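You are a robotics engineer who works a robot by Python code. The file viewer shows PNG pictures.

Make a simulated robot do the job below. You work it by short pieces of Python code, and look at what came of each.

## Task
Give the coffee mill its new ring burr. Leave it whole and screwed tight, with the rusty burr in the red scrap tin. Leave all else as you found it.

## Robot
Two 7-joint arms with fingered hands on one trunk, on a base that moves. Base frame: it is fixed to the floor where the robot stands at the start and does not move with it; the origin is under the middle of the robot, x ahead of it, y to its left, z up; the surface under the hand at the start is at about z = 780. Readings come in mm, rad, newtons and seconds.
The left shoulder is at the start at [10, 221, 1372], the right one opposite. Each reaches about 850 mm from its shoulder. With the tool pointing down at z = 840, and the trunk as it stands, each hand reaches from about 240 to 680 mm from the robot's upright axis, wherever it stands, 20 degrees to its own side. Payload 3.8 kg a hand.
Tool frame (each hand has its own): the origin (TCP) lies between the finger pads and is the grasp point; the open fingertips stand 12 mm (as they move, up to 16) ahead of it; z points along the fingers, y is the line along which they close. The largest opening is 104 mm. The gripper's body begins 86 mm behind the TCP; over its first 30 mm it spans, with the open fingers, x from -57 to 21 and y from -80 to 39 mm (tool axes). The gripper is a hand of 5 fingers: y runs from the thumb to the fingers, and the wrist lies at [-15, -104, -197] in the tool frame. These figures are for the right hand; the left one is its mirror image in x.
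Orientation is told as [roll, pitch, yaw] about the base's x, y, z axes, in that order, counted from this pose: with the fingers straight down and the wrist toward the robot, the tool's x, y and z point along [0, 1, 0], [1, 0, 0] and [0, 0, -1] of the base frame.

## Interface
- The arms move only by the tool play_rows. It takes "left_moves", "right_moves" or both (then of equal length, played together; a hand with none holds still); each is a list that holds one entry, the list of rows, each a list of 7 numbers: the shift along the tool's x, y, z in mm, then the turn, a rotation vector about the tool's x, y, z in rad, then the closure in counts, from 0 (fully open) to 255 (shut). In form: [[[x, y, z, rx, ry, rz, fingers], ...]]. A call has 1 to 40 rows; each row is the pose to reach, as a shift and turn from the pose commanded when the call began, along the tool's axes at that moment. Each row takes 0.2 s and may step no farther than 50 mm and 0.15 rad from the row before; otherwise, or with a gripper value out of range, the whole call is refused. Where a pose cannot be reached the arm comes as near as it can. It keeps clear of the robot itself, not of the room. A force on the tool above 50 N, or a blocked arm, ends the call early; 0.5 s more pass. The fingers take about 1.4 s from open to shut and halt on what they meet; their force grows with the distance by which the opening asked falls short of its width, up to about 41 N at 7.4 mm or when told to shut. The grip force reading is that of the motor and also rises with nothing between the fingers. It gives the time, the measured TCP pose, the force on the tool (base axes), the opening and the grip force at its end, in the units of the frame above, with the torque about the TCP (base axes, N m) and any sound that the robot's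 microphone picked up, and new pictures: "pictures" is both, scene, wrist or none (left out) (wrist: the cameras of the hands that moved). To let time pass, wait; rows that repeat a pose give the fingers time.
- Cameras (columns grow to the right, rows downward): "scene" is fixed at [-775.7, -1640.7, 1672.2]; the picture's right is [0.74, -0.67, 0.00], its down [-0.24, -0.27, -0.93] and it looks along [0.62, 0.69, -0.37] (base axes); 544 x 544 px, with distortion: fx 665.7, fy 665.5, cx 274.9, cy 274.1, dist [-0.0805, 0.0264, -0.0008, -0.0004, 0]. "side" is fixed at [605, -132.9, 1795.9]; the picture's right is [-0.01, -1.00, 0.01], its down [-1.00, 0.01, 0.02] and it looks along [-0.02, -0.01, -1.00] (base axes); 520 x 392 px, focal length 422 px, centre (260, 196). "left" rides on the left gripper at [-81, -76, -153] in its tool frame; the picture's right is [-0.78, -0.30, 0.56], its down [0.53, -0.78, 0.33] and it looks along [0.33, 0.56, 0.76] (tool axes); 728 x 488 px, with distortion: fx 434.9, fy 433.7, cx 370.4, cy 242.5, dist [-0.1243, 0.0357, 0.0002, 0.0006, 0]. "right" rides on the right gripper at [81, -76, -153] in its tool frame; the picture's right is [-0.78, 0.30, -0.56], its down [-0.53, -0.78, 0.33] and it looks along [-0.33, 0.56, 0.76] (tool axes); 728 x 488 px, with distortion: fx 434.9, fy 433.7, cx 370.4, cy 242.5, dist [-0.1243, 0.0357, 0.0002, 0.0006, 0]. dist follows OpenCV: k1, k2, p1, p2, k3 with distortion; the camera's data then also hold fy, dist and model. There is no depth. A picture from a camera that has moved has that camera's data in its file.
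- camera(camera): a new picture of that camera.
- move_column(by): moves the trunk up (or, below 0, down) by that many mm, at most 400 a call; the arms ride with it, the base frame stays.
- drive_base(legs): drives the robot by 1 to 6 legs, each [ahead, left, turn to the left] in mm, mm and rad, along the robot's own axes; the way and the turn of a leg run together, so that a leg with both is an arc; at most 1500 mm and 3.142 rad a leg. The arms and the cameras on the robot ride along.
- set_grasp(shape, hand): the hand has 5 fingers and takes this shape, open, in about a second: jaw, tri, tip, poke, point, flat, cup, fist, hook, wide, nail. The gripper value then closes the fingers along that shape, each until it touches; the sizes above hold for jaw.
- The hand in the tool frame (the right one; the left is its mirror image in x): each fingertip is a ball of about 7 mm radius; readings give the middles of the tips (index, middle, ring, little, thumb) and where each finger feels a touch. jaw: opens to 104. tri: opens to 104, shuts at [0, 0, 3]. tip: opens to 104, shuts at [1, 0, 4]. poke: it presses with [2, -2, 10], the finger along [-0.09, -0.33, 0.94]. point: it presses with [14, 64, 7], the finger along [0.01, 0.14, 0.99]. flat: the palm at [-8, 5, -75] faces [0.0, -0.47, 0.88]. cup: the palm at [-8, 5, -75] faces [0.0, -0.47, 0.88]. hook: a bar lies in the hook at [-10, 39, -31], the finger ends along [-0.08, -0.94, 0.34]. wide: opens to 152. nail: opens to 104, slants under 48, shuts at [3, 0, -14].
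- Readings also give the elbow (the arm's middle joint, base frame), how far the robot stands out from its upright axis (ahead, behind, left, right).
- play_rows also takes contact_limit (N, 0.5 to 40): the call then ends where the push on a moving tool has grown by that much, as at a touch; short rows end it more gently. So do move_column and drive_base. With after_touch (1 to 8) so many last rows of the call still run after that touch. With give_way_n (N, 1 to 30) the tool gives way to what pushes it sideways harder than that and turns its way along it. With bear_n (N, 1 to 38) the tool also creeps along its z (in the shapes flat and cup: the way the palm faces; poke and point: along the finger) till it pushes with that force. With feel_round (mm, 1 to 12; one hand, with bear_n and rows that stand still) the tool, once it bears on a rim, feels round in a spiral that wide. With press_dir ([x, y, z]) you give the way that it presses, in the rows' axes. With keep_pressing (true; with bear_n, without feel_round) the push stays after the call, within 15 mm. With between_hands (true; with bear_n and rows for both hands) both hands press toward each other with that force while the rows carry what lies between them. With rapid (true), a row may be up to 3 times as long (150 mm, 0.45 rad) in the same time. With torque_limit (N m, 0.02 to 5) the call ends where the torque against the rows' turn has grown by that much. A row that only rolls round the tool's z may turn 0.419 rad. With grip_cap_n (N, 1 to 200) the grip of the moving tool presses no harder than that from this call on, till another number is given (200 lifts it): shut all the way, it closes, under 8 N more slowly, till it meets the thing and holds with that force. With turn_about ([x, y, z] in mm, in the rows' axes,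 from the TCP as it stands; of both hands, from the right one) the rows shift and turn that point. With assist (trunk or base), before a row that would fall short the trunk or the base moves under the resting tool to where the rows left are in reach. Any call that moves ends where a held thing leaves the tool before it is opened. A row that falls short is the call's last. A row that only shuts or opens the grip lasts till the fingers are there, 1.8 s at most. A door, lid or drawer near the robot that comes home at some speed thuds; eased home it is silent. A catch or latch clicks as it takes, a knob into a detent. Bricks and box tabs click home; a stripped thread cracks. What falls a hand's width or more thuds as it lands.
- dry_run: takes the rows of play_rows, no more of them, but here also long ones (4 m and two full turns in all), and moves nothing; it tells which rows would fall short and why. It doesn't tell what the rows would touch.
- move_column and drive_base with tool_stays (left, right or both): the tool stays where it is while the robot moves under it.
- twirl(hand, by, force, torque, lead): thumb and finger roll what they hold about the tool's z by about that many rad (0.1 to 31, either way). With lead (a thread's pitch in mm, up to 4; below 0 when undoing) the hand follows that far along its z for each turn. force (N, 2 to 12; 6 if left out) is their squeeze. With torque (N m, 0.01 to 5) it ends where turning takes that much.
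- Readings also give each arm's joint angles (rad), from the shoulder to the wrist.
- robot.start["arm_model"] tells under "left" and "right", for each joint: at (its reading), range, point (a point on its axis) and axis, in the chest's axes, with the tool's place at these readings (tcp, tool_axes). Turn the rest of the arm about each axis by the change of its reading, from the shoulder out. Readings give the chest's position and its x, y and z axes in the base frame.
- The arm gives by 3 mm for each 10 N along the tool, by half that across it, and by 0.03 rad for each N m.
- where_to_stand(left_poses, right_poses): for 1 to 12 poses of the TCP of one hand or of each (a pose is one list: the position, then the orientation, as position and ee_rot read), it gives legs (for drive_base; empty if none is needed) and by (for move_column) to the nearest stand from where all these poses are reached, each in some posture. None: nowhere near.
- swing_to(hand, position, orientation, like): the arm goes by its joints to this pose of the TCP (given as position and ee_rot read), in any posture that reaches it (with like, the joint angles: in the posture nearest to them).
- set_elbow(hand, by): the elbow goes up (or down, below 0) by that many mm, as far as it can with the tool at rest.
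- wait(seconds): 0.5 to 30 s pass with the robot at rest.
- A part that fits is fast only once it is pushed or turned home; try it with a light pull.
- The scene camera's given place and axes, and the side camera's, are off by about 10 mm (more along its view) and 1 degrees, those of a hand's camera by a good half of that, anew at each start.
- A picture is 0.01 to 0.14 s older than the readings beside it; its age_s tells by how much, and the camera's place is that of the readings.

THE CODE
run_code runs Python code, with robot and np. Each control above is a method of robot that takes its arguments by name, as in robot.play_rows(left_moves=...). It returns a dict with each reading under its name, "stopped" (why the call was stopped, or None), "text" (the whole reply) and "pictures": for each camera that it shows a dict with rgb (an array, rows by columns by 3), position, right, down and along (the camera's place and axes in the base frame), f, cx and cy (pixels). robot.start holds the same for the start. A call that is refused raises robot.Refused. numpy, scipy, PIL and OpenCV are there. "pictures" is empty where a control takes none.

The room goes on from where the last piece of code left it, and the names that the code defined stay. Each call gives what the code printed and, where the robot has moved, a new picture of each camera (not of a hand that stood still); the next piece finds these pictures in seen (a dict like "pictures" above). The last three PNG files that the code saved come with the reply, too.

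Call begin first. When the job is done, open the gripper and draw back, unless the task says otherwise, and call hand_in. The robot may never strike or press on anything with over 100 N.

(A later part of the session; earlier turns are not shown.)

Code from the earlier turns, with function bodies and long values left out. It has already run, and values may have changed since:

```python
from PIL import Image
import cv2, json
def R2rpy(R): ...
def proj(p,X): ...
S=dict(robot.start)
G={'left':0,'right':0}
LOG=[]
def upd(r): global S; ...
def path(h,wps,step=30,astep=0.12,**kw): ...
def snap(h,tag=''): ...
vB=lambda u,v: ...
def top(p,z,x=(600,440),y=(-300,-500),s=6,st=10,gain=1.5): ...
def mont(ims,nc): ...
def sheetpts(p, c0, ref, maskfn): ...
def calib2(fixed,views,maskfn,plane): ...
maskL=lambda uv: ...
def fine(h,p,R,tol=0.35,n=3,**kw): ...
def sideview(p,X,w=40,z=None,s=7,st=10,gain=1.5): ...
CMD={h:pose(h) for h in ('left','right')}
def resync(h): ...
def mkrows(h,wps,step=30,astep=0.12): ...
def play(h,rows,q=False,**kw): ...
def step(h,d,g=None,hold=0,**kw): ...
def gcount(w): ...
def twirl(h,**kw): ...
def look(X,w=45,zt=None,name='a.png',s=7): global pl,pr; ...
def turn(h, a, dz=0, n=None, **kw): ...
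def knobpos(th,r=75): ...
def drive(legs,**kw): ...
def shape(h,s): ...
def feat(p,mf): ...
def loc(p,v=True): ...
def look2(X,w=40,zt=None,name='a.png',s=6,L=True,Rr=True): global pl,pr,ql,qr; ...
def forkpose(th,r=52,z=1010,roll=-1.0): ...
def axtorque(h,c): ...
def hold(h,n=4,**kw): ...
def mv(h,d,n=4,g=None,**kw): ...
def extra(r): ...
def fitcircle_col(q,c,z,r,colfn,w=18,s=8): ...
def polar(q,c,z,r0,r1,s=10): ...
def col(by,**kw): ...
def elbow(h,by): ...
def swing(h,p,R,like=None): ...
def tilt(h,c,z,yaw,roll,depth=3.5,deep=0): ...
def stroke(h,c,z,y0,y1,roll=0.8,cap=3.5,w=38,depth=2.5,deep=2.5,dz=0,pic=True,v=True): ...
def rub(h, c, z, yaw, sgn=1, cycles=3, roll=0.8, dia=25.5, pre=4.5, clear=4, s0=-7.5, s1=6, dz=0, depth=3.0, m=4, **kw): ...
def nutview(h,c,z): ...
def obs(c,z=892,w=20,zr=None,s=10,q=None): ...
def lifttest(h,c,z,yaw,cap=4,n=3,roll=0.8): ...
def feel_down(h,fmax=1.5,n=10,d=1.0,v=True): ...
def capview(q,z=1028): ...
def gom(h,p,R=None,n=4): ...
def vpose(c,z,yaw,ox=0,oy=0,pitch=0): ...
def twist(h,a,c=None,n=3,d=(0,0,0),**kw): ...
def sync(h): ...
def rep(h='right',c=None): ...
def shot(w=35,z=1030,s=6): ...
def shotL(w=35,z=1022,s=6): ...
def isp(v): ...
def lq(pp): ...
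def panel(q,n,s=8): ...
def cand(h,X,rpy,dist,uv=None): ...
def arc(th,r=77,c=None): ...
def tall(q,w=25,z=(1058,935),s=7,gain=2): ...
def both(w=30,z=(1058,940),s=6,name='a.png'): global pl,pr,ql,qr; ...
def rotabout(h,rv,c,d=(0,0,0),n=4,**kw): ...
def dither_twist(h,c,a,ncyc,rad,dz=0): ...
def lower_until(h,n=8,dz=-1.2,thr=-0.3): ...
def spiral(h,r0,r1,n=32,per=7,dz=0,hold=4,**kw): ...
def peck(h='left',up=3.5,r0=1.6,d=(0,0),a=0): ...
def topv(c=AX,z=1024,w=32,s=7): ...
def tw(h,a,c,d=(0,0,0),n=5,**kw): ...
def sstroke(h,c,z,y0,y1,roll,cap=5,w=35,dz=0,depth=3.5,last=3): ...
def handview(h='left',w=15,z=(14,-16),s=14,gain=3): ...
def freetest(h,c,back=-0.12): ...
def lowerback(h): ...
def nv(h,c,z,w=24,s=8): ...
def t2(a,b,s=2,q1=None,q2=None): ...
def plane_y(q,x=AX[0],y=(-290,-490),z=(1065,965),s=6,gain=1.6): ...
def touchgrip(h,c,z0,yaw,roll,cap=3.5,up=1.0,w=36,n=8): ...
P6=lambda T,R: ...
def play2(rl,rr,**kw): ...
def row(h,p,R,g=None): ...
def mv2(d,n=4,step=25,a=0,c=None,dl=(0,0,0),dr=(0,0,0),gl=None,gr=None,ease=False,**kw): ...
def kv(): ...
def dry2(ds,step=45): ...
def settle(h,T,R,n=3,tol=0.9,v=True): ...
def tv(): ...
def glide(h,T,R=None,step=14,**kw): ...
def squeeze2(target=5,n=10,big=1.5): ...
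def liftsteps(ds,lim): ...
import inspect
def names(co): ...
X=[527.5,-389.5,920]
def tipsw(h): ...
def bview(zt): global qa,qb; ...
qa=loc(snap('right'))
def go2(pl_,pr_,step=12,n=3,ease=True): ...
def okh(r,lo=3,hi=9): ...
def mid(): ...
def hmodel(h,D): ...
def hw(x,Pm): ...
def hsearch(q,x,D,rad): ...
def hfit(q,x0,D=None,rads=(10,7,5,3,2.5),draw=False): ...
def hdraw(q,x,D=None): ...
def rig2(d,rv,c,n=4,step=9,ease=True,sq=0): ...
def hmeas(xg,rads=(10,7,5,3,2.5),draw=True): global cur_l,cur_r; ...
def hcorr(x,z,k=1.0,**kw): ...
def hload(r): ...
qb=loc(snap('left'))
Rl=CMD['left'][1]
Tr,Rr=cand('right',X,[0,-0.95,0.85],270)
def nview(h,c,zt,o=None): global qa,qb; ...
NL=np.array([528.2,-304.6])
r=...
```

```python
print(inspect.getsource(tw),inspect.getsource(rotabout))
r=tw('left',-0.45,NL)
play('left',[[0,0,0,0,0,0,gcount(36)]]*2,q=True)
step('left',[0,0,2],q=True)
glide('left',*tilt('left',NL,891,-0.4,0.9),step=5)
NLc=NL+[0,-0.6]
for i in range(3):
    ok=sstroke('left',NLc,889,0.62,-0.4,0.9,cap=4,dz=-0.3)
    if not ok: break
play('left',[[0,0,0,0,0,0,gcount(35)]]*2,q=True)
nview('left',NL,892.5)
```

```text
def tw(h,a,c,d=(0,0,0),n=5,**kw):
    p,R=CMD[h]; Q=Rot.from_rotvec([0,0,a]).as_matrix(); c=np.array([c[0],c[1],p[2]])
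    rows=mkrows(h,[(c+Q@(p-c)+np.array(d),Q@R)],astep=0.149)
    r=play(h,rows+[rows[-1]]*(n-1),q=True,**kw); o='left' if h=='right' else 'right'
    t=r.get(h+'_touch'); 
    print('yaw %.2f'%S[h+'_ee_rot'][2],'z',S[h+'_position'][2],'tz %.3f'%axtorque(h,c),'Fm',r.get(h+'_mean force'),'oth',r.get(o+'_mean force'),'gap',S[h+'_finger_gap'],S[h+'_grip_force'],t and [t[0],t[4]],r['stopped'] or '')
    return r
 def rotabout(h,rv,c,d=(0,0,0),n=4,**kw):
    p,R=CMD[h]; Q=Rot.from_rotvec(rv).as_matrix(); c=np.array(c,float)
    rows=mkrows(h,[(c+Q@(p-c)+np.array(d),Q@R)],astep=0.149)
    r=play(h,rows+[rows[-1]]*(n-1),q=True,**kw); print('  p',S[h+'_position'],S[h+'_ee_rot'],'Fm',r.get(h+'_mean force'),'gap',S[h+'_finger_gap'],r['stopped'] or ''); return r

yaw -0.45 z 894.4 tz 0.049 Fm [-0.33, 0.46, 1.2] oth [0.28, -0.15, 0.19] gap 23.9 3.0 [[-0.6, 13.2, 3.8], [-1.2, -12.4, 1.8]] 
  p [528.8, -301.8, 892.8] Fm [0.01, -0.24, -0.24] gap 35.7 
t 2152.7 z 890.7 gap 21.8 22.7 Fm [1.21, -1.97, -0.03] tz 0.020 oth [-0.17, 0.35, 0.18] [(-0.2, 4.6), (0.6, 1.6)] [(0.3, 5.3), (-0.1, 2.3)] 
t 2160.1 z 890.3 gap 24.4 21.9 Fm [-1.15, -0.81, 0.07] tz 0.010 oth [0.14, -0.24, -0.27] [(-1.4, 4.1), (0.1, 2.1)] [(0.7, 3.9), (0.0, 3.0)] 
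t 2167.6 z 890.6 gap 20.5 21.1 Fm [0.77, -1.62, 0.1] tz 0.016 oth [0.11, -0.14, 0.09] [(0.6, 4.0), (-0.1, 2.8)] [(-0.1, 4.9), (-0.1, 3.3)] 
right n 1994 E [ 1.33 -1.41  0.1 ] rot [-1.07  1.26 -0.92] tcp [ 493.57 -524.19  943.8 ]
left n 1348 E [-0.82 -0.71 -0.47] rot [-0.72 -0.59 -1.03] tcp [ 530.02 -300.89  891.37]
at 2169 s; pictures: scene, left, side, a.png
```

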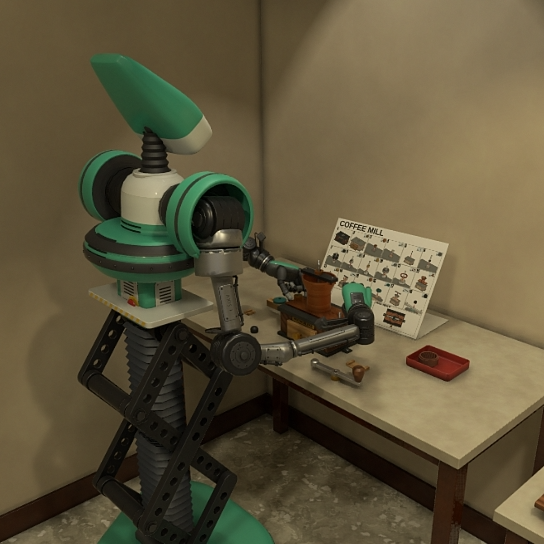

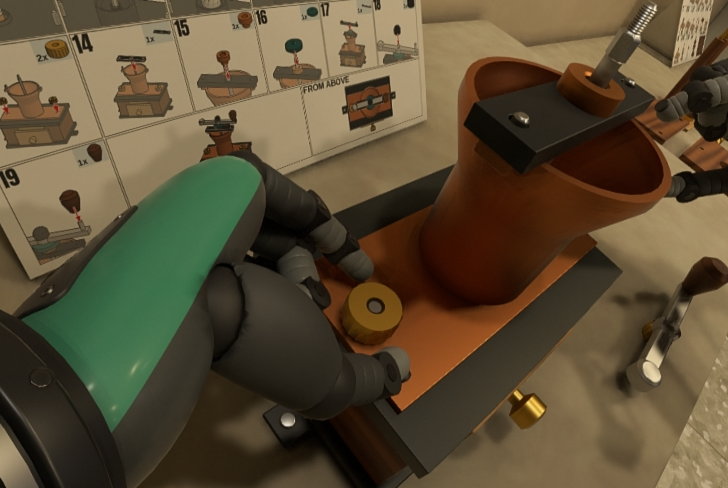

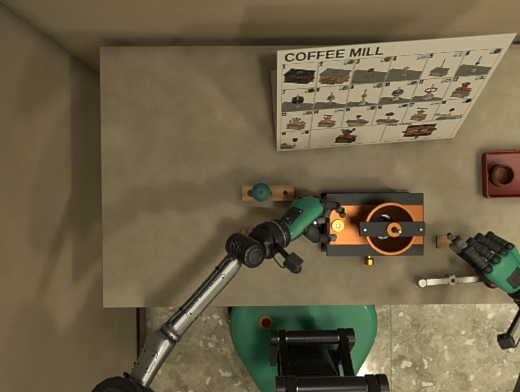

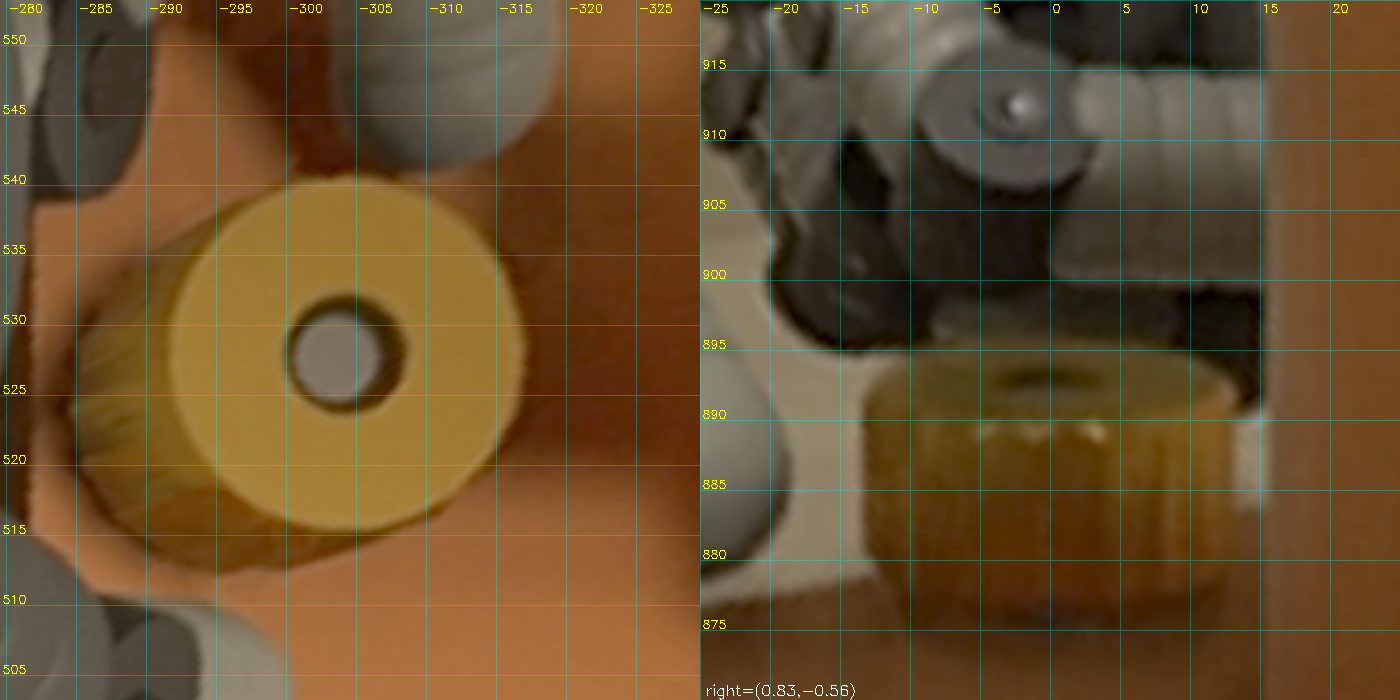

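```python
NLc=NL+[0,-0.9]
for i in range(10):
    ok=sstroke('left',NLc,888.6-0.13*i,0.62,-0.4,0.9,cap=4,dz=-0.2)
    if not ok: break
play('left',[[0,0,0,0,0,0,gcount(35)]]*2,q=True)
nview('left',NL,891)
```

```text
t 2175.8 z 889.9 gap 20.3 18.5 Fm [2.21, -1.02, -0.08] tz 0.035 oth [-0.03, 0.17, 0.03] [(0.3, 4.6), (-0.5, 2.9)] [(-0.1, 4.9), (-0.7, 2.7)] 
t 2183.4 z 889.6 gap 23.1 20.5 Fm [-3.26, -2.32, 0.04] tz 0.005 oth [-0.36, -0.01, -0.15] [(-0.9, 4.4), (1.0, 2.9)] [(0.2, 3.5), (-0.8, 3.4)] 
t 2191.2 z 890.2 gap 21.3 19.1 Fm [-0.07, -0.32, -0.03] tz -0.008 oth [0.03, -0.26, -0.03] [(0.0, 3.7), (-0.7, 3.0)] [(-0.1, 3.6), (-0.1, 3.3)] 
t 2199.6 z 889.9 gap 25.1 23.0 Fm [-2.37, -0.28, 0.27] tz 0.030 oth [0.02, -0.05, -0.15] [(-0.1, 4.4), (0.3, 2.7)] [(-0.9, 4.4), (0.4, 3.5)] 
t 2207.2 z 889.3 gap 23.6 20.3 Fm [-3.03, -3.7, -0.05] tz 0.053 oth [-0.4, 0.1, 0.03] [(0.5, 3.4), (-0.1, 3.3)] [(0.7, 3.1), (0.7, 2.8)] 
t 2215.3 z 889.5 gap 18.9 21.6 Fm [-1.37, -1.7, -0.02] tz -0.008 oth [-0.11, -0.09, 0.11] [(0.2, 3.6), (-0.5, 3.0)] [(-1.5, 3.9), (-1.4, 3.0)] 
t 2223.2 z 889.5 gap 22.2 19.4 Fm [-2.58, -4.06, 0.18] tz 0.020 oth [0.14, -0.22, -0.23] [(-1.4, 4.6), (0.3, 3.1)] [(-0.9, 2.9), (-0.5, 2.1)] 
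t 2231.5 z 888.7 gap 25.2 23.6 Fm [-1.08, -0.62, 0.88] tz 0.034 oth [0.04, 0.27, 0.13] [(-0.2, 1.8), (-0.1, 3.1)] [(-0.7, 4.0), (1.9, 5.2)] 
t 2239.2 z 890.0 gap 24.7 23.1 Fm [-1.42, -1.5, 0.85] tz 0.069 oth [0.47, 0.18, 0.16] [(0.1, 5.3), (-0.3, 2.2)] [(0.1, 4.2), (1.7, 4.4)] 
t 2247.1 z 888.9 gap 20.5 18.4 Fm [-1.29, -2.99, 0.61] tz 0.057 oth [0.02, -0.48, 0.04] [(-1.0, 4.8), (0.9, 3.5)] [(-1.0, 5.1), (-1.2, 2.9)] 
right n 1963 E [ 1.32 -1.4   0.06] rot [-1.11  1.36 -0.95] tcp [ 494.98 -523.8   944.94]
left n 1316 E [-1.42 -0.36 -0.12] rot [-1.47  0.07 -2.12] tcp [ 531.02 -303.74  889.12]
at 2249 s; pictures: scene, left, side, a.png
```

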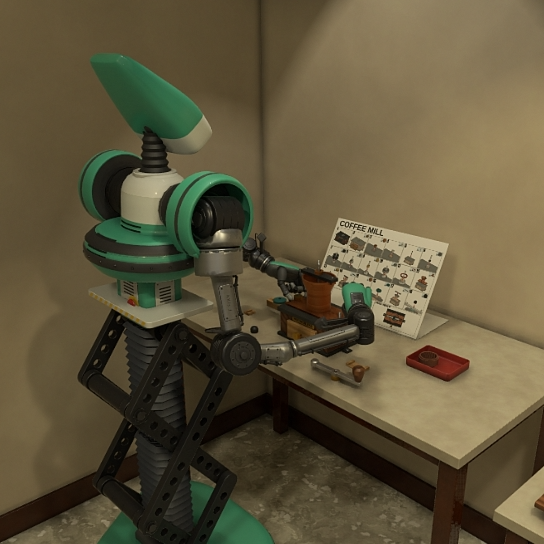

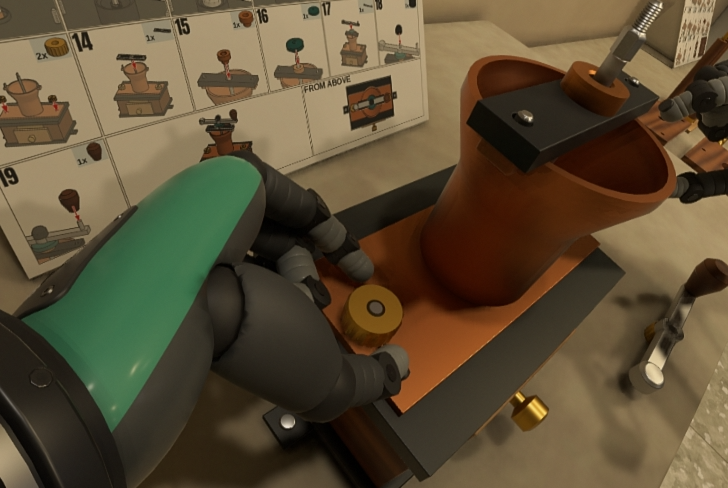

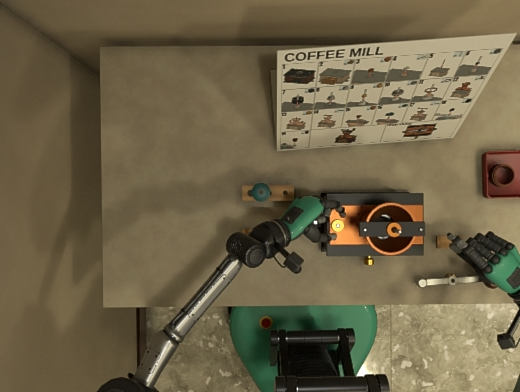

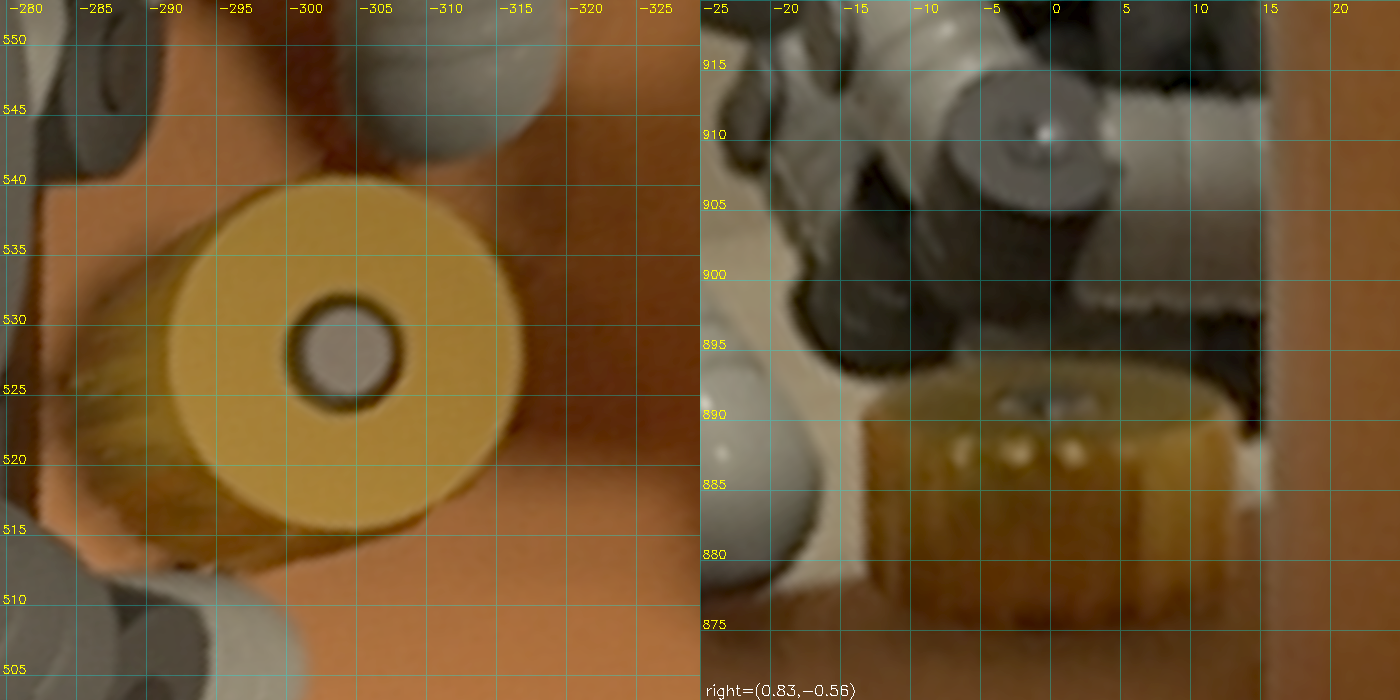

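```python
NLc=NL+[-0.3,-0.5]
for i in range(10):
    ok=sstroke('left',NLc,887.5-0.1*i,0.62,-0.4,0.9,cap=4,dz=-0.1,depth=4.0)
    if not ok: break
play('left',[[0,0,0,0,0,0,gcount(35)]]*2,q=True)
nview('left',NL,889.5)
```

```text
>> stopped in row 7 (left hand): the held thing left the tool; the commanded pose is now the measured one
t 2254.8 z 891.4 gap 25.0 20.9 Fm [1.6, -2.3, 0.0] tz 0.036 oth None [(0.3, 3.4), (-0.3, 4.0)] [(0.9, -1.9), None] stopped in row 7 (left hand): the held thing left the tool; the commanded pose is now the measured one
right n 1980 E [ 1.26 -1.3   0.  ] rot [-1.1   1.44 -0.63] tcp [ 493.44 -523.3   945.  ]
left n 1733 E [-1.16  0.18  0.06] rot [-0.55  0.7   0.02] tcp [ 521.96 -315.28  890.84]
at 2256 s; pictures: scene, left, side, a.png
```

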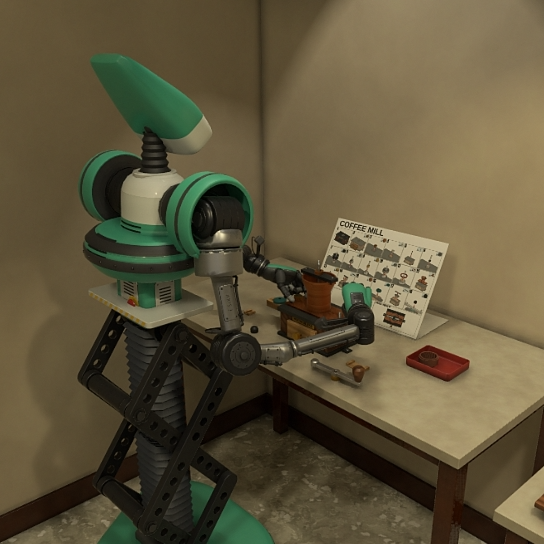

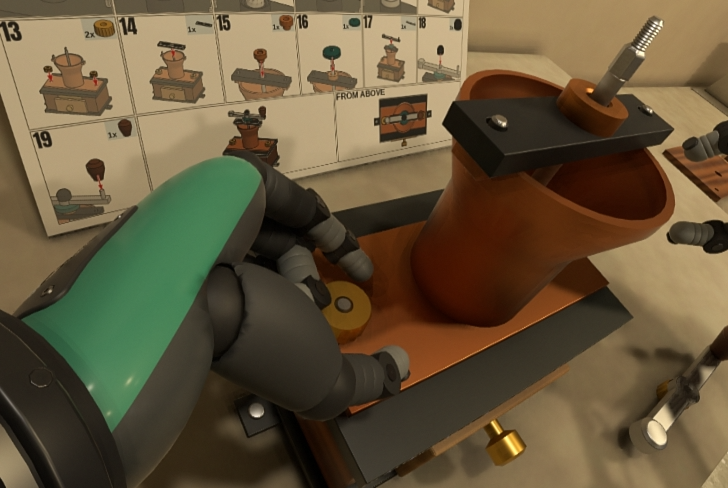

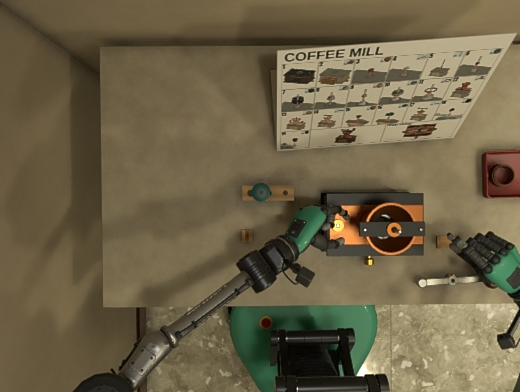

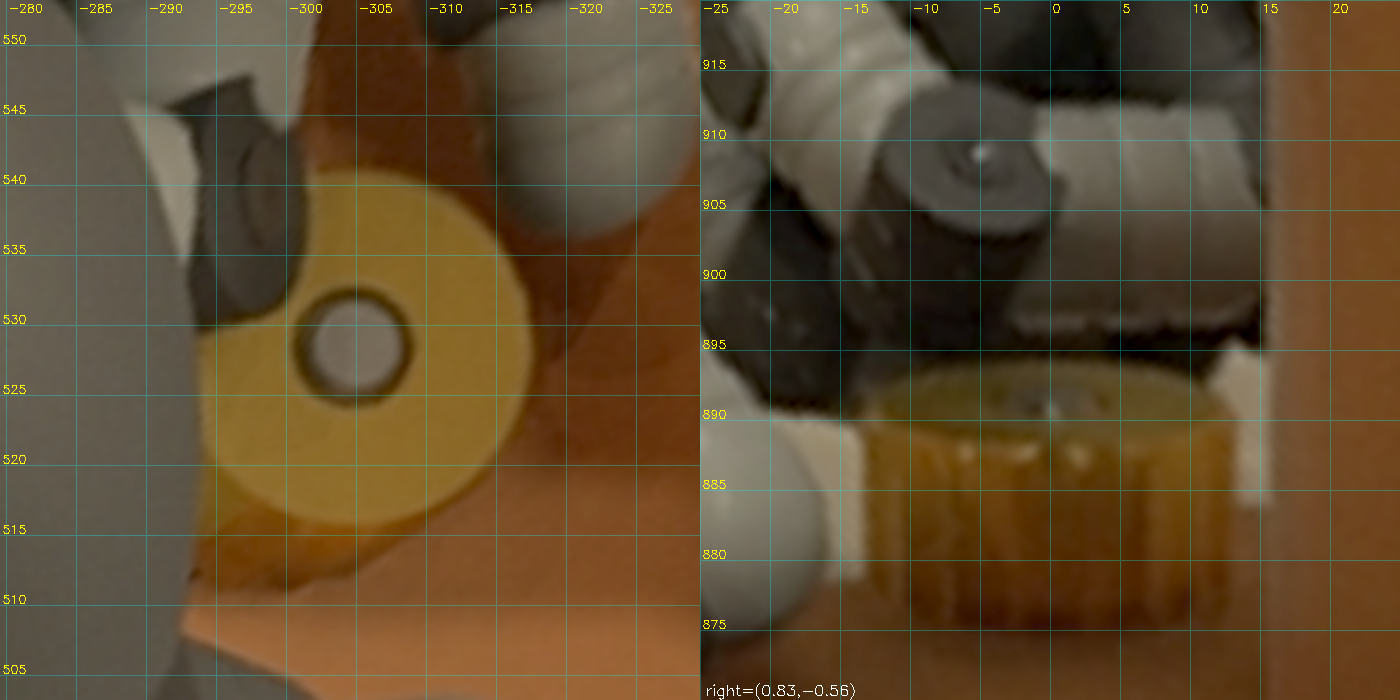

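```python
import re
for t in LOG[-16:]:
    s=t if isinstance(t,str) else str(t)
    g=lambda k:(re.search(k+r': (.*)',s) or [0,''])[1]
    if 'left_position' in s: print(g('time_s'),g('left_position'),g('left_ee_rot'),g('left_joint angles'),g('left_elbow'),g('left_ft_force'),g('chest position'))
```

```text
2235.6 [526.7, -303.2, 890.9] [-0.902, 0.0, 0.617] [0.037, 0.253, -0.654, 1.888, -0.41, -0.834, 1.838] [92.2, -22.4, 979.4] [-0.6, -0.5, -0.7] [30.1, -298.5, 1267.1]
2236.7 [527.1, -303.1, 890.5] [-0.902, 0.0, 0.624] [0.031, 0.244, -0.654, 1.887, -0.424, -0.84, 1.843] [90.8, -21.4, 979.4] [0.9, -0.4, 0.1] [30.5, -298.0, 1267.1]
2239.2 [529.6, -301.2, 890.0] [-0.9, 0.003, -0.393] [0.887, 0.688, -1.328, 1.449, 2.009, -0.456, -0.01] [255.6, 85.8, 1109.2] [0.2, -0.2, 2.3] [29.8, -298.2, 1267.9]
2240.8 [529.1, -301.6, 889.6] [-0.898, 0.004, -0.398] [0.885, 0.686, -1.326, 1.449, 2.009, -0.459, -0.012] [258.9, 85.0, 1108.4] [0.2, 0.9, 0.5] [30.0, -298.2, 1267.9]
2243.3 [525.2, -303.9, 890.1] [-0.899, -0.002, 0.614] [0.005, 0.211, -0.618, 1.89, -0.41, -0.82, 1.778] [83.3, -32.4, 976.1] [0.5, -0.3, -1.0] [29.0, -299.4, 1268.3]
2244.6 [527.1, -302.1, 889.0] [-0.897, -0.001, 0.615] [0.007, 0.211, -0.618, 1.888, -0.407, -0.82, 1.775] [84.2, -32.9, 974.7] [0.6, 0.6, 0.1] [29.2, -297.9, 1266.9]
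2247.1 [529.8, -304.2, 888.9] [-0.9, -0.005, -0.395] [0.824, 0.672, -1.243, 1.447, 1.937, -0.489, 0.005] [251.7, 84.4, 1100.1] [-0.8, -2.5, -0.3] [30.0, -299.1, 1267.7]
2249.0 [529.6, -304.1, 889.0] [-0.902, -0.004, -0.396] [0.819, 0.67, -1.236, 1.447, 1.932, -0.494, 0.009] [250.6, 81.1, 1098.8] [-0.7, 0.4, 0.8] [30.2, -298.7, 1267.7]
2251.3 [526.2, -301.5, 889.9] [-0.903, 0.0, 0.621] [0.056, 0.279, -0.684, 1.892, -0.419, -0.853, 1.881] [95.9, -14.0, 979.0] [-0.4, -0.2, -0.3] [30.3, -299.2, 1267.1]
2252.6 [526.4, -302.1, 890.1] [-0.901, 0.0, 0.623] [0.056, 0.278, -0.684, 1.89, -0.419, -0.852, 1.881] [95.9, -14.0, 979.0] [1.0, -0.1, 0.2] [30.4, -299.1, 1267.1]
2254.8 [523.0, -314.3, 891.4] [-0.917, -0.008, -0.216] [1.246, 0.717, -1.887, 1.613, 1.354, 0.023, 1.011] [289.7, 95.0, 1173.3] [1.6, -2.3, 0.0] [27.8, -296.6, 1266.1]
2256.3 [520.8, -315.1, 890.9] [-0.918, -0.004, -0.219] [1.244, 0.721, -1.885, 1.616, 1.351, 0.019, 1.014] [288.2, 96.9, 1172.5] [0.1, -0.4, -0.5] [30.2, -298.0, 1266.4]
at 2256 s; pictures: none, as the robot has not moved
```

```python
r=mv('left',[0,0,8],n=2); r=mv('left',[6,12,4],n=2)
glide('left',*tilt('left',NLc,900,-0.2,0.62),step=5); print(S['left_joint angles'],S['left_elbow'])
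dz=1000-S['left_elbow'][2]
if dz<-30:
    r=upd(robot.set_elbow(hand='left',by=float(dz))); extra(r); resync('left'); print(S['left_joint angles'],S['left_elbow'])
glide('left',*tilt('left',NLc,888,-0.2,0.62),step=5)
def nstroke(h,c,z,y0,y1,roll,**kw):
    ok=sstroke(h,c,z,y0,y1,roll,**kw); print('     j',S[h+'_joint angles'][4:],S[h+'_position']); return ok
NLc=NL+[-0.3,-0.6]
for i in range(3):
    ok=nstroke('left',NLc,887.5-0.1*i,0.62,-0.35,0.62,cap=4,dz=-0.1,depth=3.8)
    if not ok: break
play('left',[[0,0,0,0,0,0,gcount(35)]]*2,q=True)
nview('left',NL,890.5)
```

```text
d [0 0 8] p [521.9, -315.8, 898.6] Fm None M [0.0, -0.01, 0.01] gap 36.6 0.1 
  d [ 6 12  4] p [527.7, -302.8, 902.9] Fm None M [-0.01, 0.01, -0.02] gap 36.9 0.0 
  p [529.6, -303.6, 904.0] Fm [-0.11, 0.44, 0.11] gap 36.9 
[1.038, 0.75, -1.487, 1.752, 0.82, -0.511, 1.23] [268.5, 101.9, 1143.0]
[0.304, 0.319, -0.503, 1.752, 0.695, -1.002, 0.511] [170.5, -0.6, 996.7]
  p [527.2, -303.8, 891.8] Fm [0.19, 0.53, 0.18] gap 36.9 
t 2267.6 z 891.0 gap 22.9 23.7 Fm [-0.93, -0.31, 0.25] tz -0.000 oth [0.15, 0.37, 0.35] [(0.8, 3.4), (1.4, 1.5)] [(0.3, 4.6), (-0.7, 3.0)] 
     j [1.025, -0.82, 0.468] [528.0, -303.7, 891.0]
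t 2275.0 z 890.7 gap 23.3 22.9 Fm [0.26, 0.3, 0.11] tz 0.010 oth [-0.04, 0.16, 0.19] [(-1.2, 3.5), (0.7, 1.8)] [(-0.2, 4.4), (-1.3, 2.2)] 
     j [1.035, -0.778, 0.503] [528.6, -303.3, 890.7]
t 2282.7 z 890.5 gap 20.6 20.4 Fm [0.66, -0.9, 1.03] tz 0.027 oth [0.09, 0.01, -0.16] [(0.2, 6.2), (0.8, 1.3)] [(1.3, 5.0), (-0.9, 3.2)] 
     j [1.054, -0.754, 0.518] [529.5, -303.5, 890.5]
right n 2014 E [ 1.35 -1.42  0.1 ] rot [-1.11  1.25 -1.  ] tcp [ 493.35 -523.28  944.9 ]
left n 1513 E [-0.85  0.26 -0.62] rot [-0.46  0.1  -1.28] tcp [ 530.25 -303.76  891.02]
at 2284 s; pictures: scene, left, side, a.png
```

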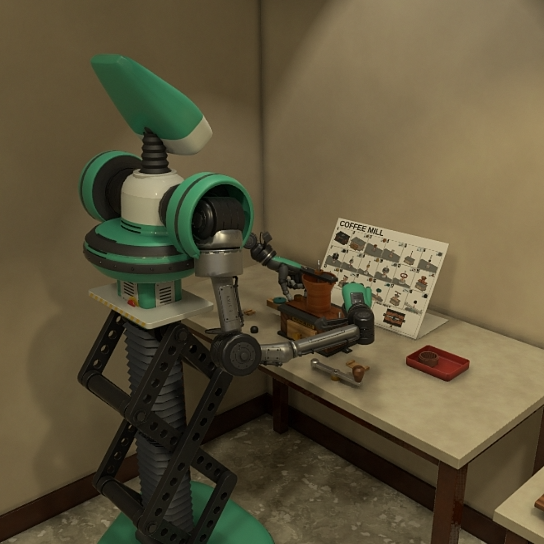

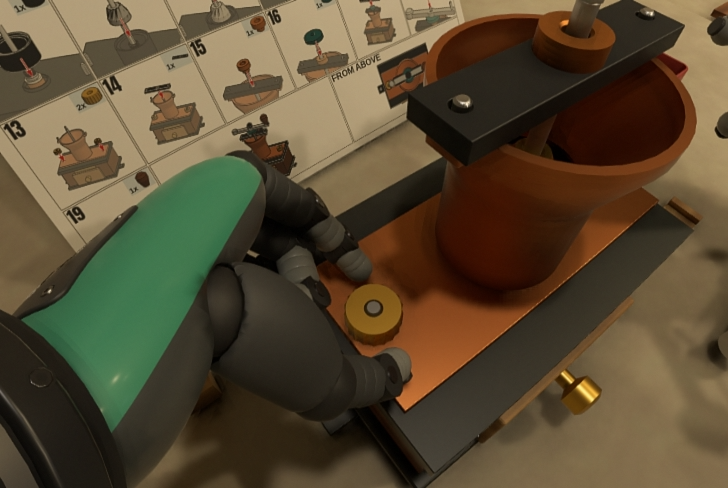

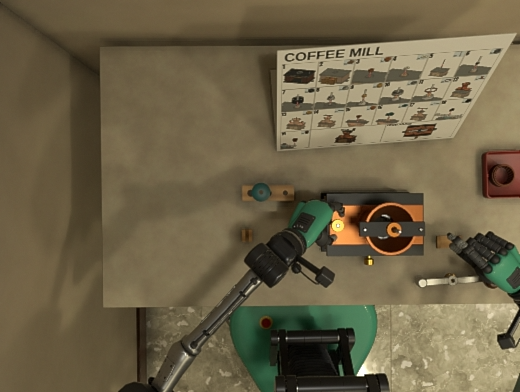

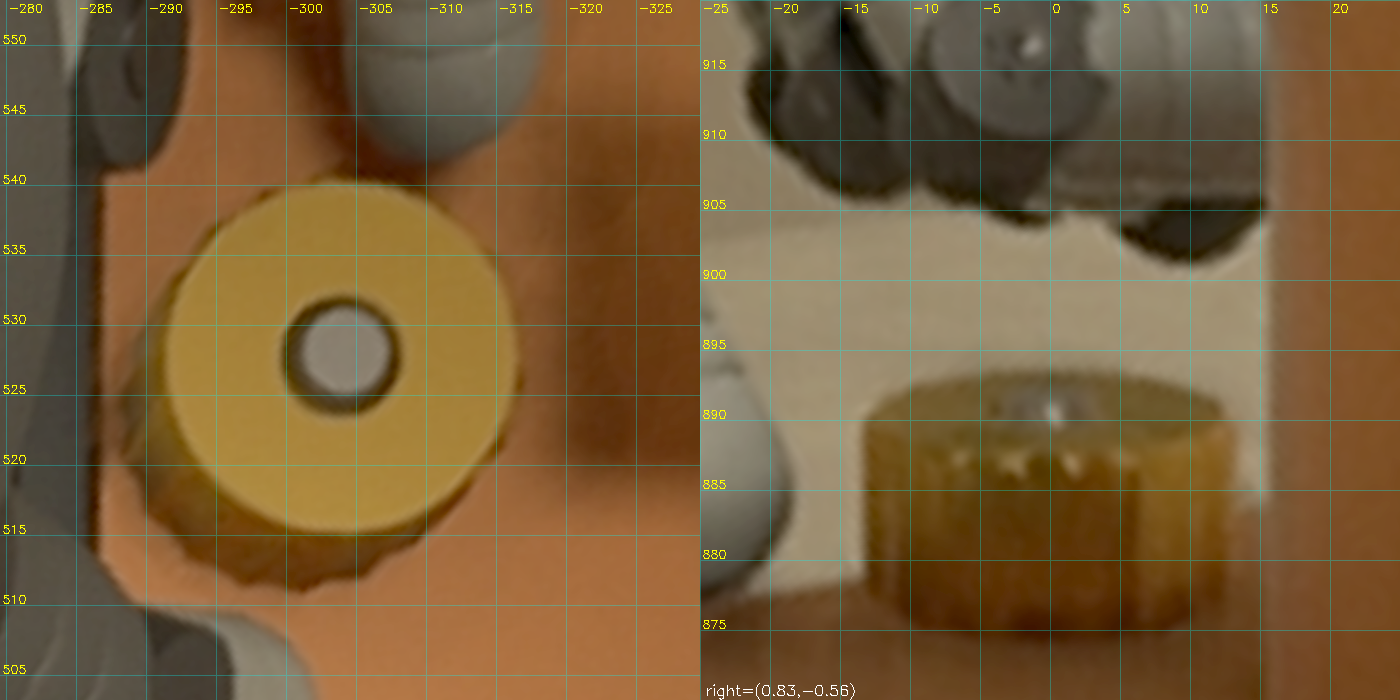

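```python
NLc=NL+[-0.4,-0.5]
for i in range(10):
    ok=nstroke('left',NLc,max(886.2,887.0-0.1*i),0.62,-0.35,0.62,cap=4,dz=0,depth=3.8)
    tq=np.mean([axtorque('left',NLc) for _ in range(1)])
    if not ok or tq>0.085: break
play('left',[[0,0,0,0,0,0,gcount(35)]]*2,q=True)
nview('left',NL,889.2)
```

```text
t 2289.9 z 890.0 gap 23.9 23.4 Fm [-0.43, 0.45, 1.52] tz -0.009 oth [-0.05, 0.06, 0.09] [(0.7, 2.9), (2.0, 9.1)] [(0.4, 3.7), (0.7, 6.2)] 
     j [1.065, -0.742, 0.527] [528.4, -302.9, 890.0]
  >> stopped in row 3 (left hand): the held thing left the tool; the commanded pose is now the measured one
t 2297.8 z 890.1 gap 26.1 25.7 Fm [0.54, 0.23, 1.03] tz 0.020 oth [-0.05, 0.03, -0.03] [(-1.9, 3.6), (-0.1, 3.1)] [(-0.9, 4.0), (1.1, 4.4)] 
     j [1.059, -0.738, 0.543] [527.9, -303.1, 890.1]
t 2303.8 z 889.9 gap 26.3 26.0 Fm [1.16, 0.03, 1.61] tz 0.049 oth [0.35, -0.07, 0.0] [(3.0, 9.1), (1.7, 3.2)] [(0.6, 5.1), (0.0, 5.4)] 
     j [1.068, -0.719, 0.557] [529.7, -303.7, 889.9]
t 2310.2 z 890.7 gap 20.2 20.2 Fm [1.14, 0.76, 3.21] tz 0.077 oth [-0.54, 0.03, -0.44] [(2.5, 6.1), (3.3, 8.2)] [(0.9, 6.4), (0.2, 4.1)] 
     j [1.093, -0.695, 0.565] [529.1, -302.7, 890.7]
t 2316.6 z 890.4 gap 20.5 20.1 Fm [1.47, 0.63, 3.62] tz 0.030 oth [0.09, -0.02, 0.03] [(2.5, 8.9), (0.7, 1.2)] [(2.1, 6.6), (0.2, 2.9)] 
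     j [1.1, -0.668, 0.583] [529.5, -303.2, 890.4]
t 2323.8 z 889.4 gap 20.8 23.8 Fm [1.56, 0.33, 3.43] tz 0.090 oth [-0.07, 0.0, -0.12] [(2.4, 9.1), (1.8, 6.0)] [(1.7, 5.9), (0.9, 6.3)] 
     j [1.105, -0.642, 0.606] [529.4, -302.8, 889.4]
right n 2095 E [ 1.23 -1.35  0.1 ] rot [-0.88  1.27 -0.85] tcp [ 493.67 -523.75  944.4 ]
left n 1525 E [-1.14 -0.01  0.09] rot [-0.22  0.7  -1.31] tcp [ 530.14 -303.19  888.11]
at 2325 s; pictures: scene, left, side, a.png
```

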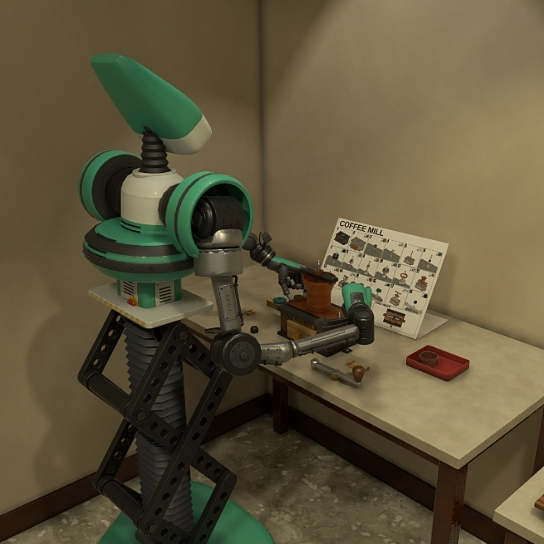

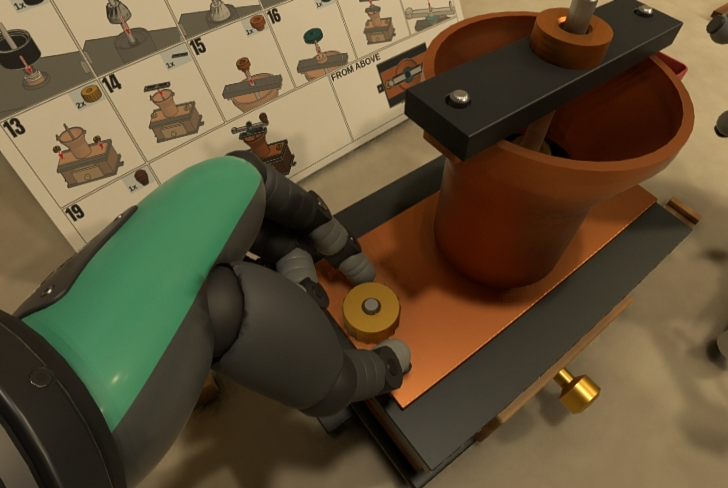

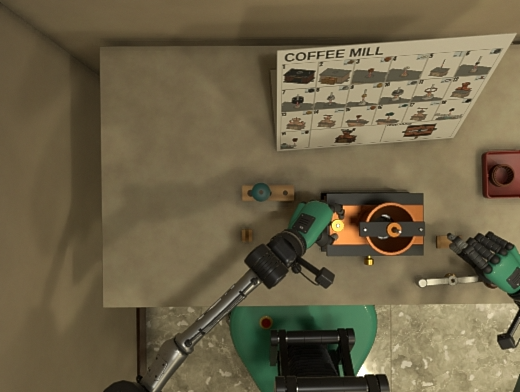

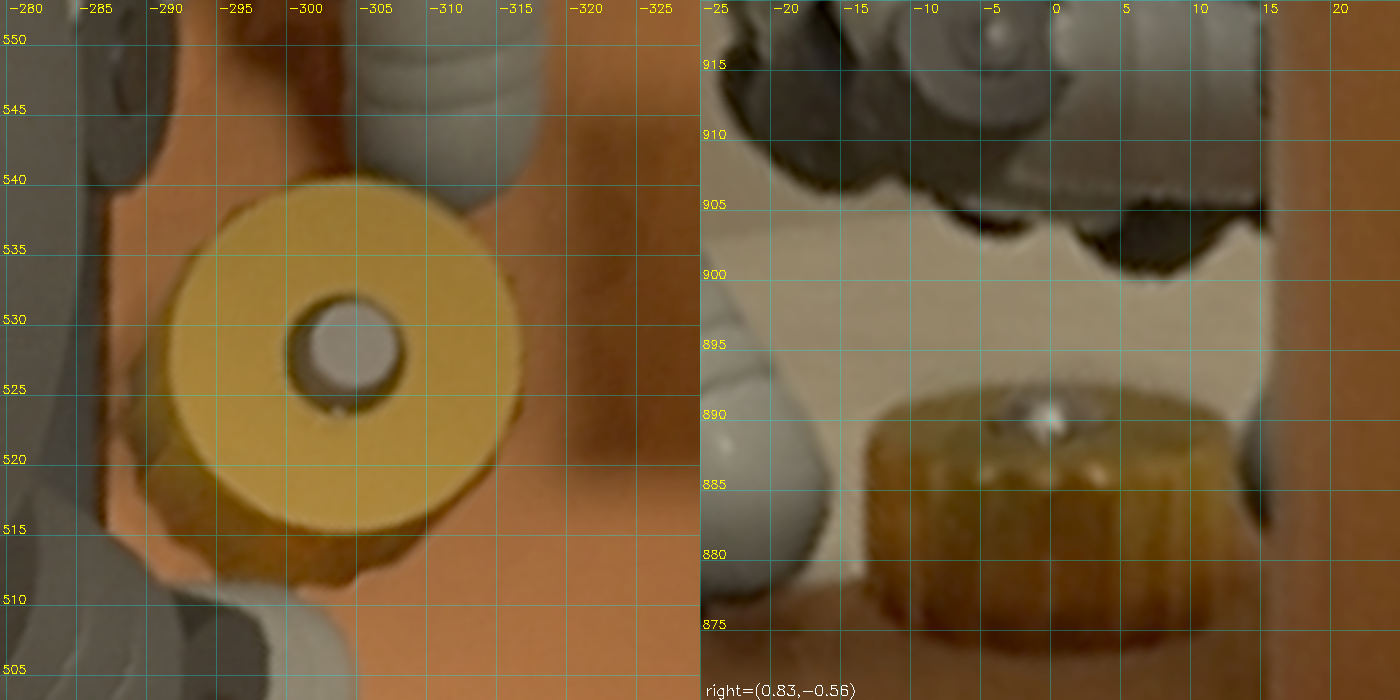

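```python
def avgtq(h,c,n=5):
    v=[axtorque(h,c)]
    for i in range(n-1):
        upd(robot.wait(seconds=0.5)); v.append(axtorque(h,c))
    return float(np.mean(v))
def nutphase(q,c,z,r0=12.2,r1=13.6):
    a=np.radians(np.arange(0,360,2.)); rr=np.arange(10,15,0.1)
    Pw=np.stack([c[0]+np.outer(rr,np.cos(a)),c[1]+np.outer(rr,np.sin(a)),np.full((len(rr),len(a)),z)],-1)
    uv=proj(q,Pw.reshape(-1,3)).reshape(len(rr),len(a),2).astype(np.float32)
    return cv2.remap(q['rgb'],uv[...,0],uv[...,1],cv2.INTER_CUBIC)
r=mv('left',[0,0,1.5],n=2)
ims=[]
for i in range(4):
    ok=nstroke('left',NLc,887.4,0.62,-0.35,0.62,cap=4.5,dz=0,depth=3.8)
    tq=avgtq('left',NLc); print('   avg tq %.3f'%tq)
    ims.append(top(loc(snap('left'),v=False),889.2,(NL[0]+18,NL[0]-18),(NL[1]+18,NL[1]-18),10,st=50))
    if not ok or tq>0.085: break
Image.fromarray(mont(ims,4)).save('/tmp/b.png')
play('left',[[0,0,0,0,0,0,gcount(35)]]*2,q=True)
nview('left',NL,889.2)
```

```text
d [0.  0.  1.5] p [528.4, -305.1, 888.9] Fm None M [0.01, 0.01, 0.02] gap 29.1 1.3 
  >> stopped in row 2 (left hand): the held thing left the tool; the commanded pose is now the measured one
t 2333.0 z 890.0 gap 25.4 24.6 Fm [0.42, -1.2, -0.28] tz 0.039 oth [-0.03, -0.12, 0.04] [(0.5, 3.8), (0.1, 3.1)] [(0.1, 3.9), (0.3, 3.0)] 
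     j [1.126, -0.634, 0.62] [527.7, -302.5, 890.0]
   avg tq 0.022
t 2342.3 z 890.9 gap 20.4 21.9 Fm [1.49, -2.29, 1.15] tz 0.045 oth [-0.2, 0.12, 0.09] [(-0.6, 4.5), (0.0, 2.7)] [(1.2, 3.5), (0.0, 2.7)] 
     j [1.141, -0.597, 0.627] [528.6, -303.6, 890.9]
   avg tq 0.045
t 2352.1 z 890.7 gap 24.4 24.5 Fm [-1.18, -3.09, -0.15] tz 0.050 oth [0.25, -0.09, 0.13] [(-0.4, 3.6), (0.0, 4.0)] [(0.8, 3.3), (-0.3, 2.4)] 
     j [1.143, -0.585, 0.646] [528.2, -304.5, 890.7]
   avg tq 0.066
t 2361.3 z 889.1 gap 25.1 20.1 Fm [-0.57, -2.08, 0.87] tz 0.071 oth [0.09, -0.12, -0.01] [(0.7, 4.0), (-0.1, 5.6)] [(2.8, 5.3), (-0.2, 1.5)] 
     j [1.15, -0.557, 0.679] [528.5, -303.1, 889.1]
   avg tq 0.071
right n 1959 E [ 1.34 -1.41 -0.03] rot [-1.14  1.57 -1.05] tcp [ 493.86 -523.79  944.33]
left n 1546 E [-0.98  0.68  0.28] rot [-1.23  1.06 -1.26] tcp [ 529.98 -302.48  891.32]
at 2365 s; pictures: scene, side, b.png, a.png
```

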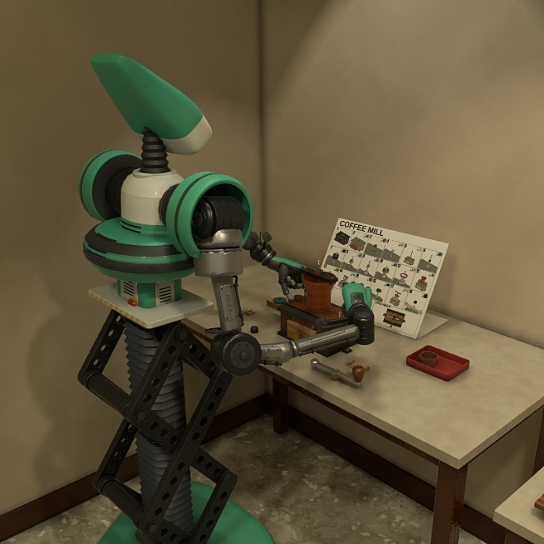

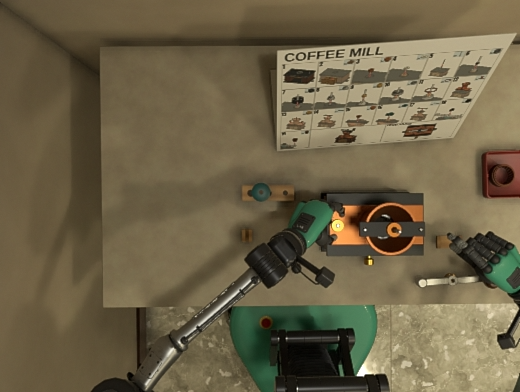

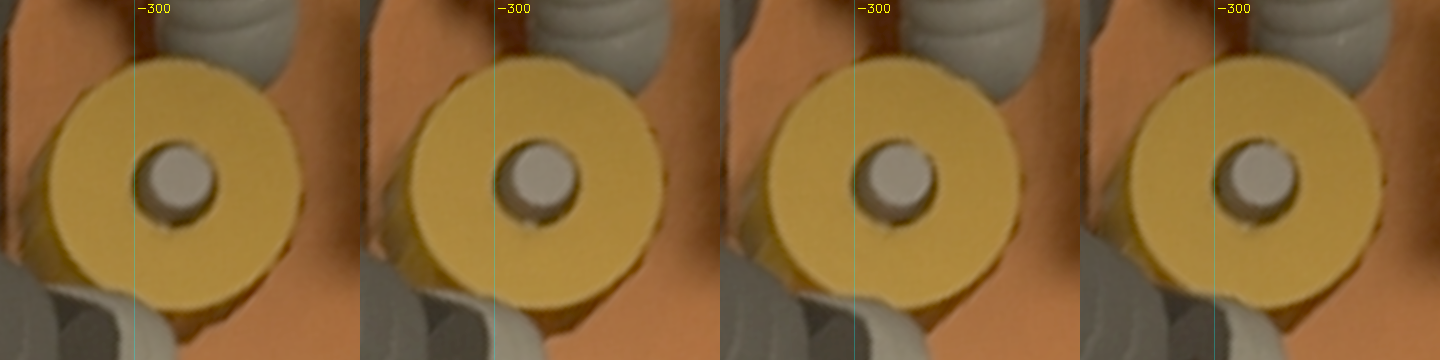

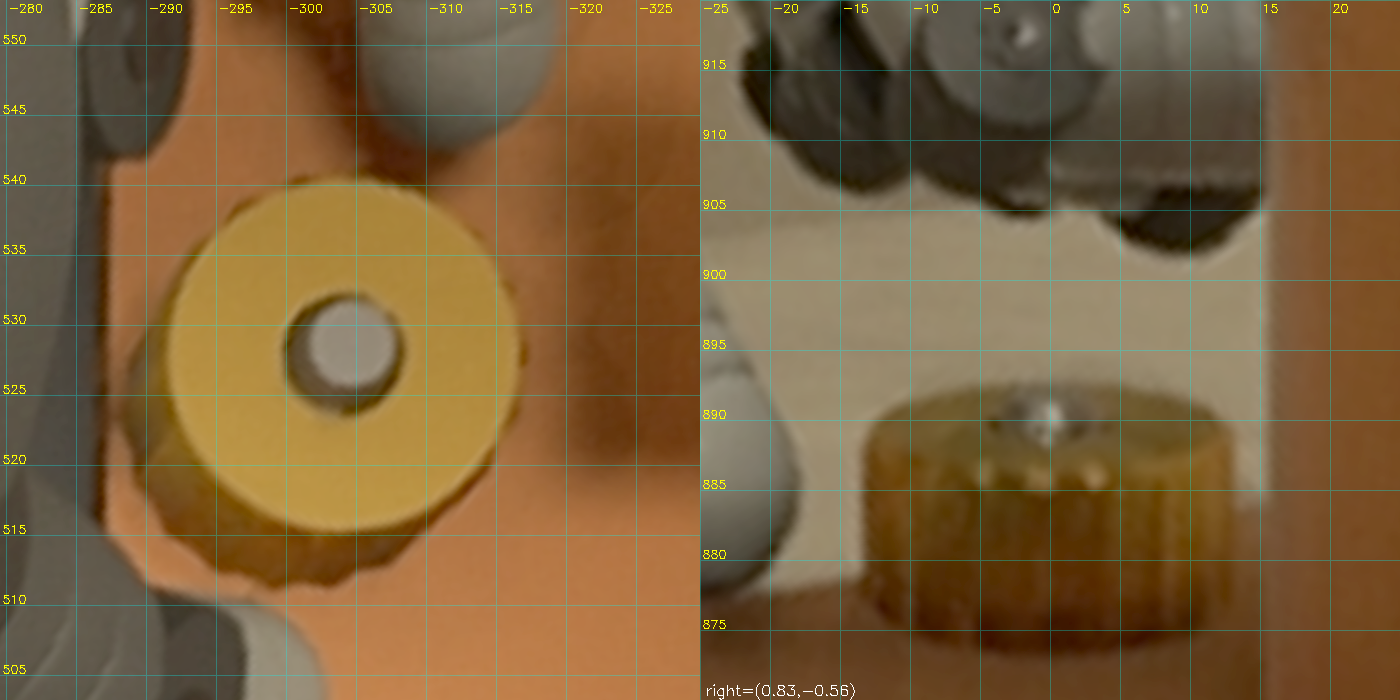

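```python
def tighten(h,c,z,y0,roll,cap,steps,da=-0.12,zt=889.3,depth=3.8,tmax=0.17,cimg=None):
    cimg=c if cimg is None else cimg
    if abs(G[h]-gcount(35))>1: play(h,[[0,0,0,0,0,0,gcount(35)]]*2,q=True)
    for k in range(3):
        ycur=R2rpy(CMD[h][1])[2]; m=max(1,int(np.ceil(abs(y0-ycur)/0.12)))
        r=path(h,[tilt(h,c,z,y,roll,depth) for y in np.linspace(ycur,y0,m+1)[1:]],astep=0.149,q=True)
        if not r['stopped']: break
    settle(h,*tilt(h,c,z,y0,roll,depth),tol=0.7,v=False)
    r=mv(h,[0,0,0],g=255,grip_cap_n=cap,n=4); print('   ',r.get(h+'_touch'),tipsw(h)[[0,4]].round(1).tolist())
    ims=[]; y=y0
    view=lambda: top(loc(snap(h),v=False),zt,(cimg[0]+16,cimg[0]-16),(cimg[1]+16,cimg[1]-16),10,st=500)
    ims.append(view())
    for i in range(steps):
        y+=da; T_,R_=tilt(h,c,z,y,roll,depth); rows=mkrows(h,[(T_,R_)],astep=0.07)
        r=play(h,rows+[rows[-1]]*3,q=True); Fm=r.get(h+'_mean force'); t=r.get(h+'_touch')
        tq=avgtq(h,c,4); ims.append(view())
        print('yaw %.2f tq %.3f'%(S[h+'_ee_rot'][2],tq),'Fm',Fm,'gap',S[h+'_finger_gap'],S[h+'_grip_force'],t and [t[0],t[4]],r['stopped'] or '')
        if r['stopped'] or S[h+'_finger_gap']<12 or tq>tmax or np.linalg.norm(Fm)>10: break
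    play(h,[[0,0,0,0,0,0,gcount(35)]]*2,q=True); ims.append(view())
    Image.fromarray(mont(ims,4)).save('/tmp/b.png')
tighten('left',NL+[-0.3,-0.4],887.0,0.45,0.62,8,6,cimg=NL)
```

```text
d [0 0 0] p [528.1, -302.6, 890.9] Fm [1.22, 0.91, 3.38] M [0.02, -0.06, 0.02] gap 18.3 8.4 
    [[1.2, 14.2, 6.6], None, None, None, [0.2, -15.1, 3.6]] [[544.1, -297.7, 887.5], [512.3, -313.3, 888.3]]
yaw 0.33 tq 0.123 Fm [2.4, 1.82, 3.06] gap 17.8 8.0 [[0.8, 13.4, 7.4], [-2.0, -13.6, 3.2]] 
yaw 0.21 tq 0.127 Fm [2.99, -0.64, 2.54] gap 17.6 8.1 [[2.3, 13.8, 5.9], [0.7, -14.3, 1.7]] 
yaw 0.09 tq 0.137 Fm [2.96, -2.05, 2.49] gap 17.4 8.4 [[1.2, 12.8, 4.9], [-0.5, -14.4, 3.1]] 
yaw -0.03 tq 0.104 Fm [2.37, -1.07, 2.7] gap 17.3 8.1 [[1.2, 12.6, 4.8], [-0.1, -15.4, 4.7]] 
yaw -0.14 tq 0.171 Fm [2.31, -0.19, 2.7] gap 17.4 8.0 [[0.4, 12.1, 6.4], [-0.5, -14.2, 3.7]]
at 2386 s; pictures: scene, left, side, b.png
```

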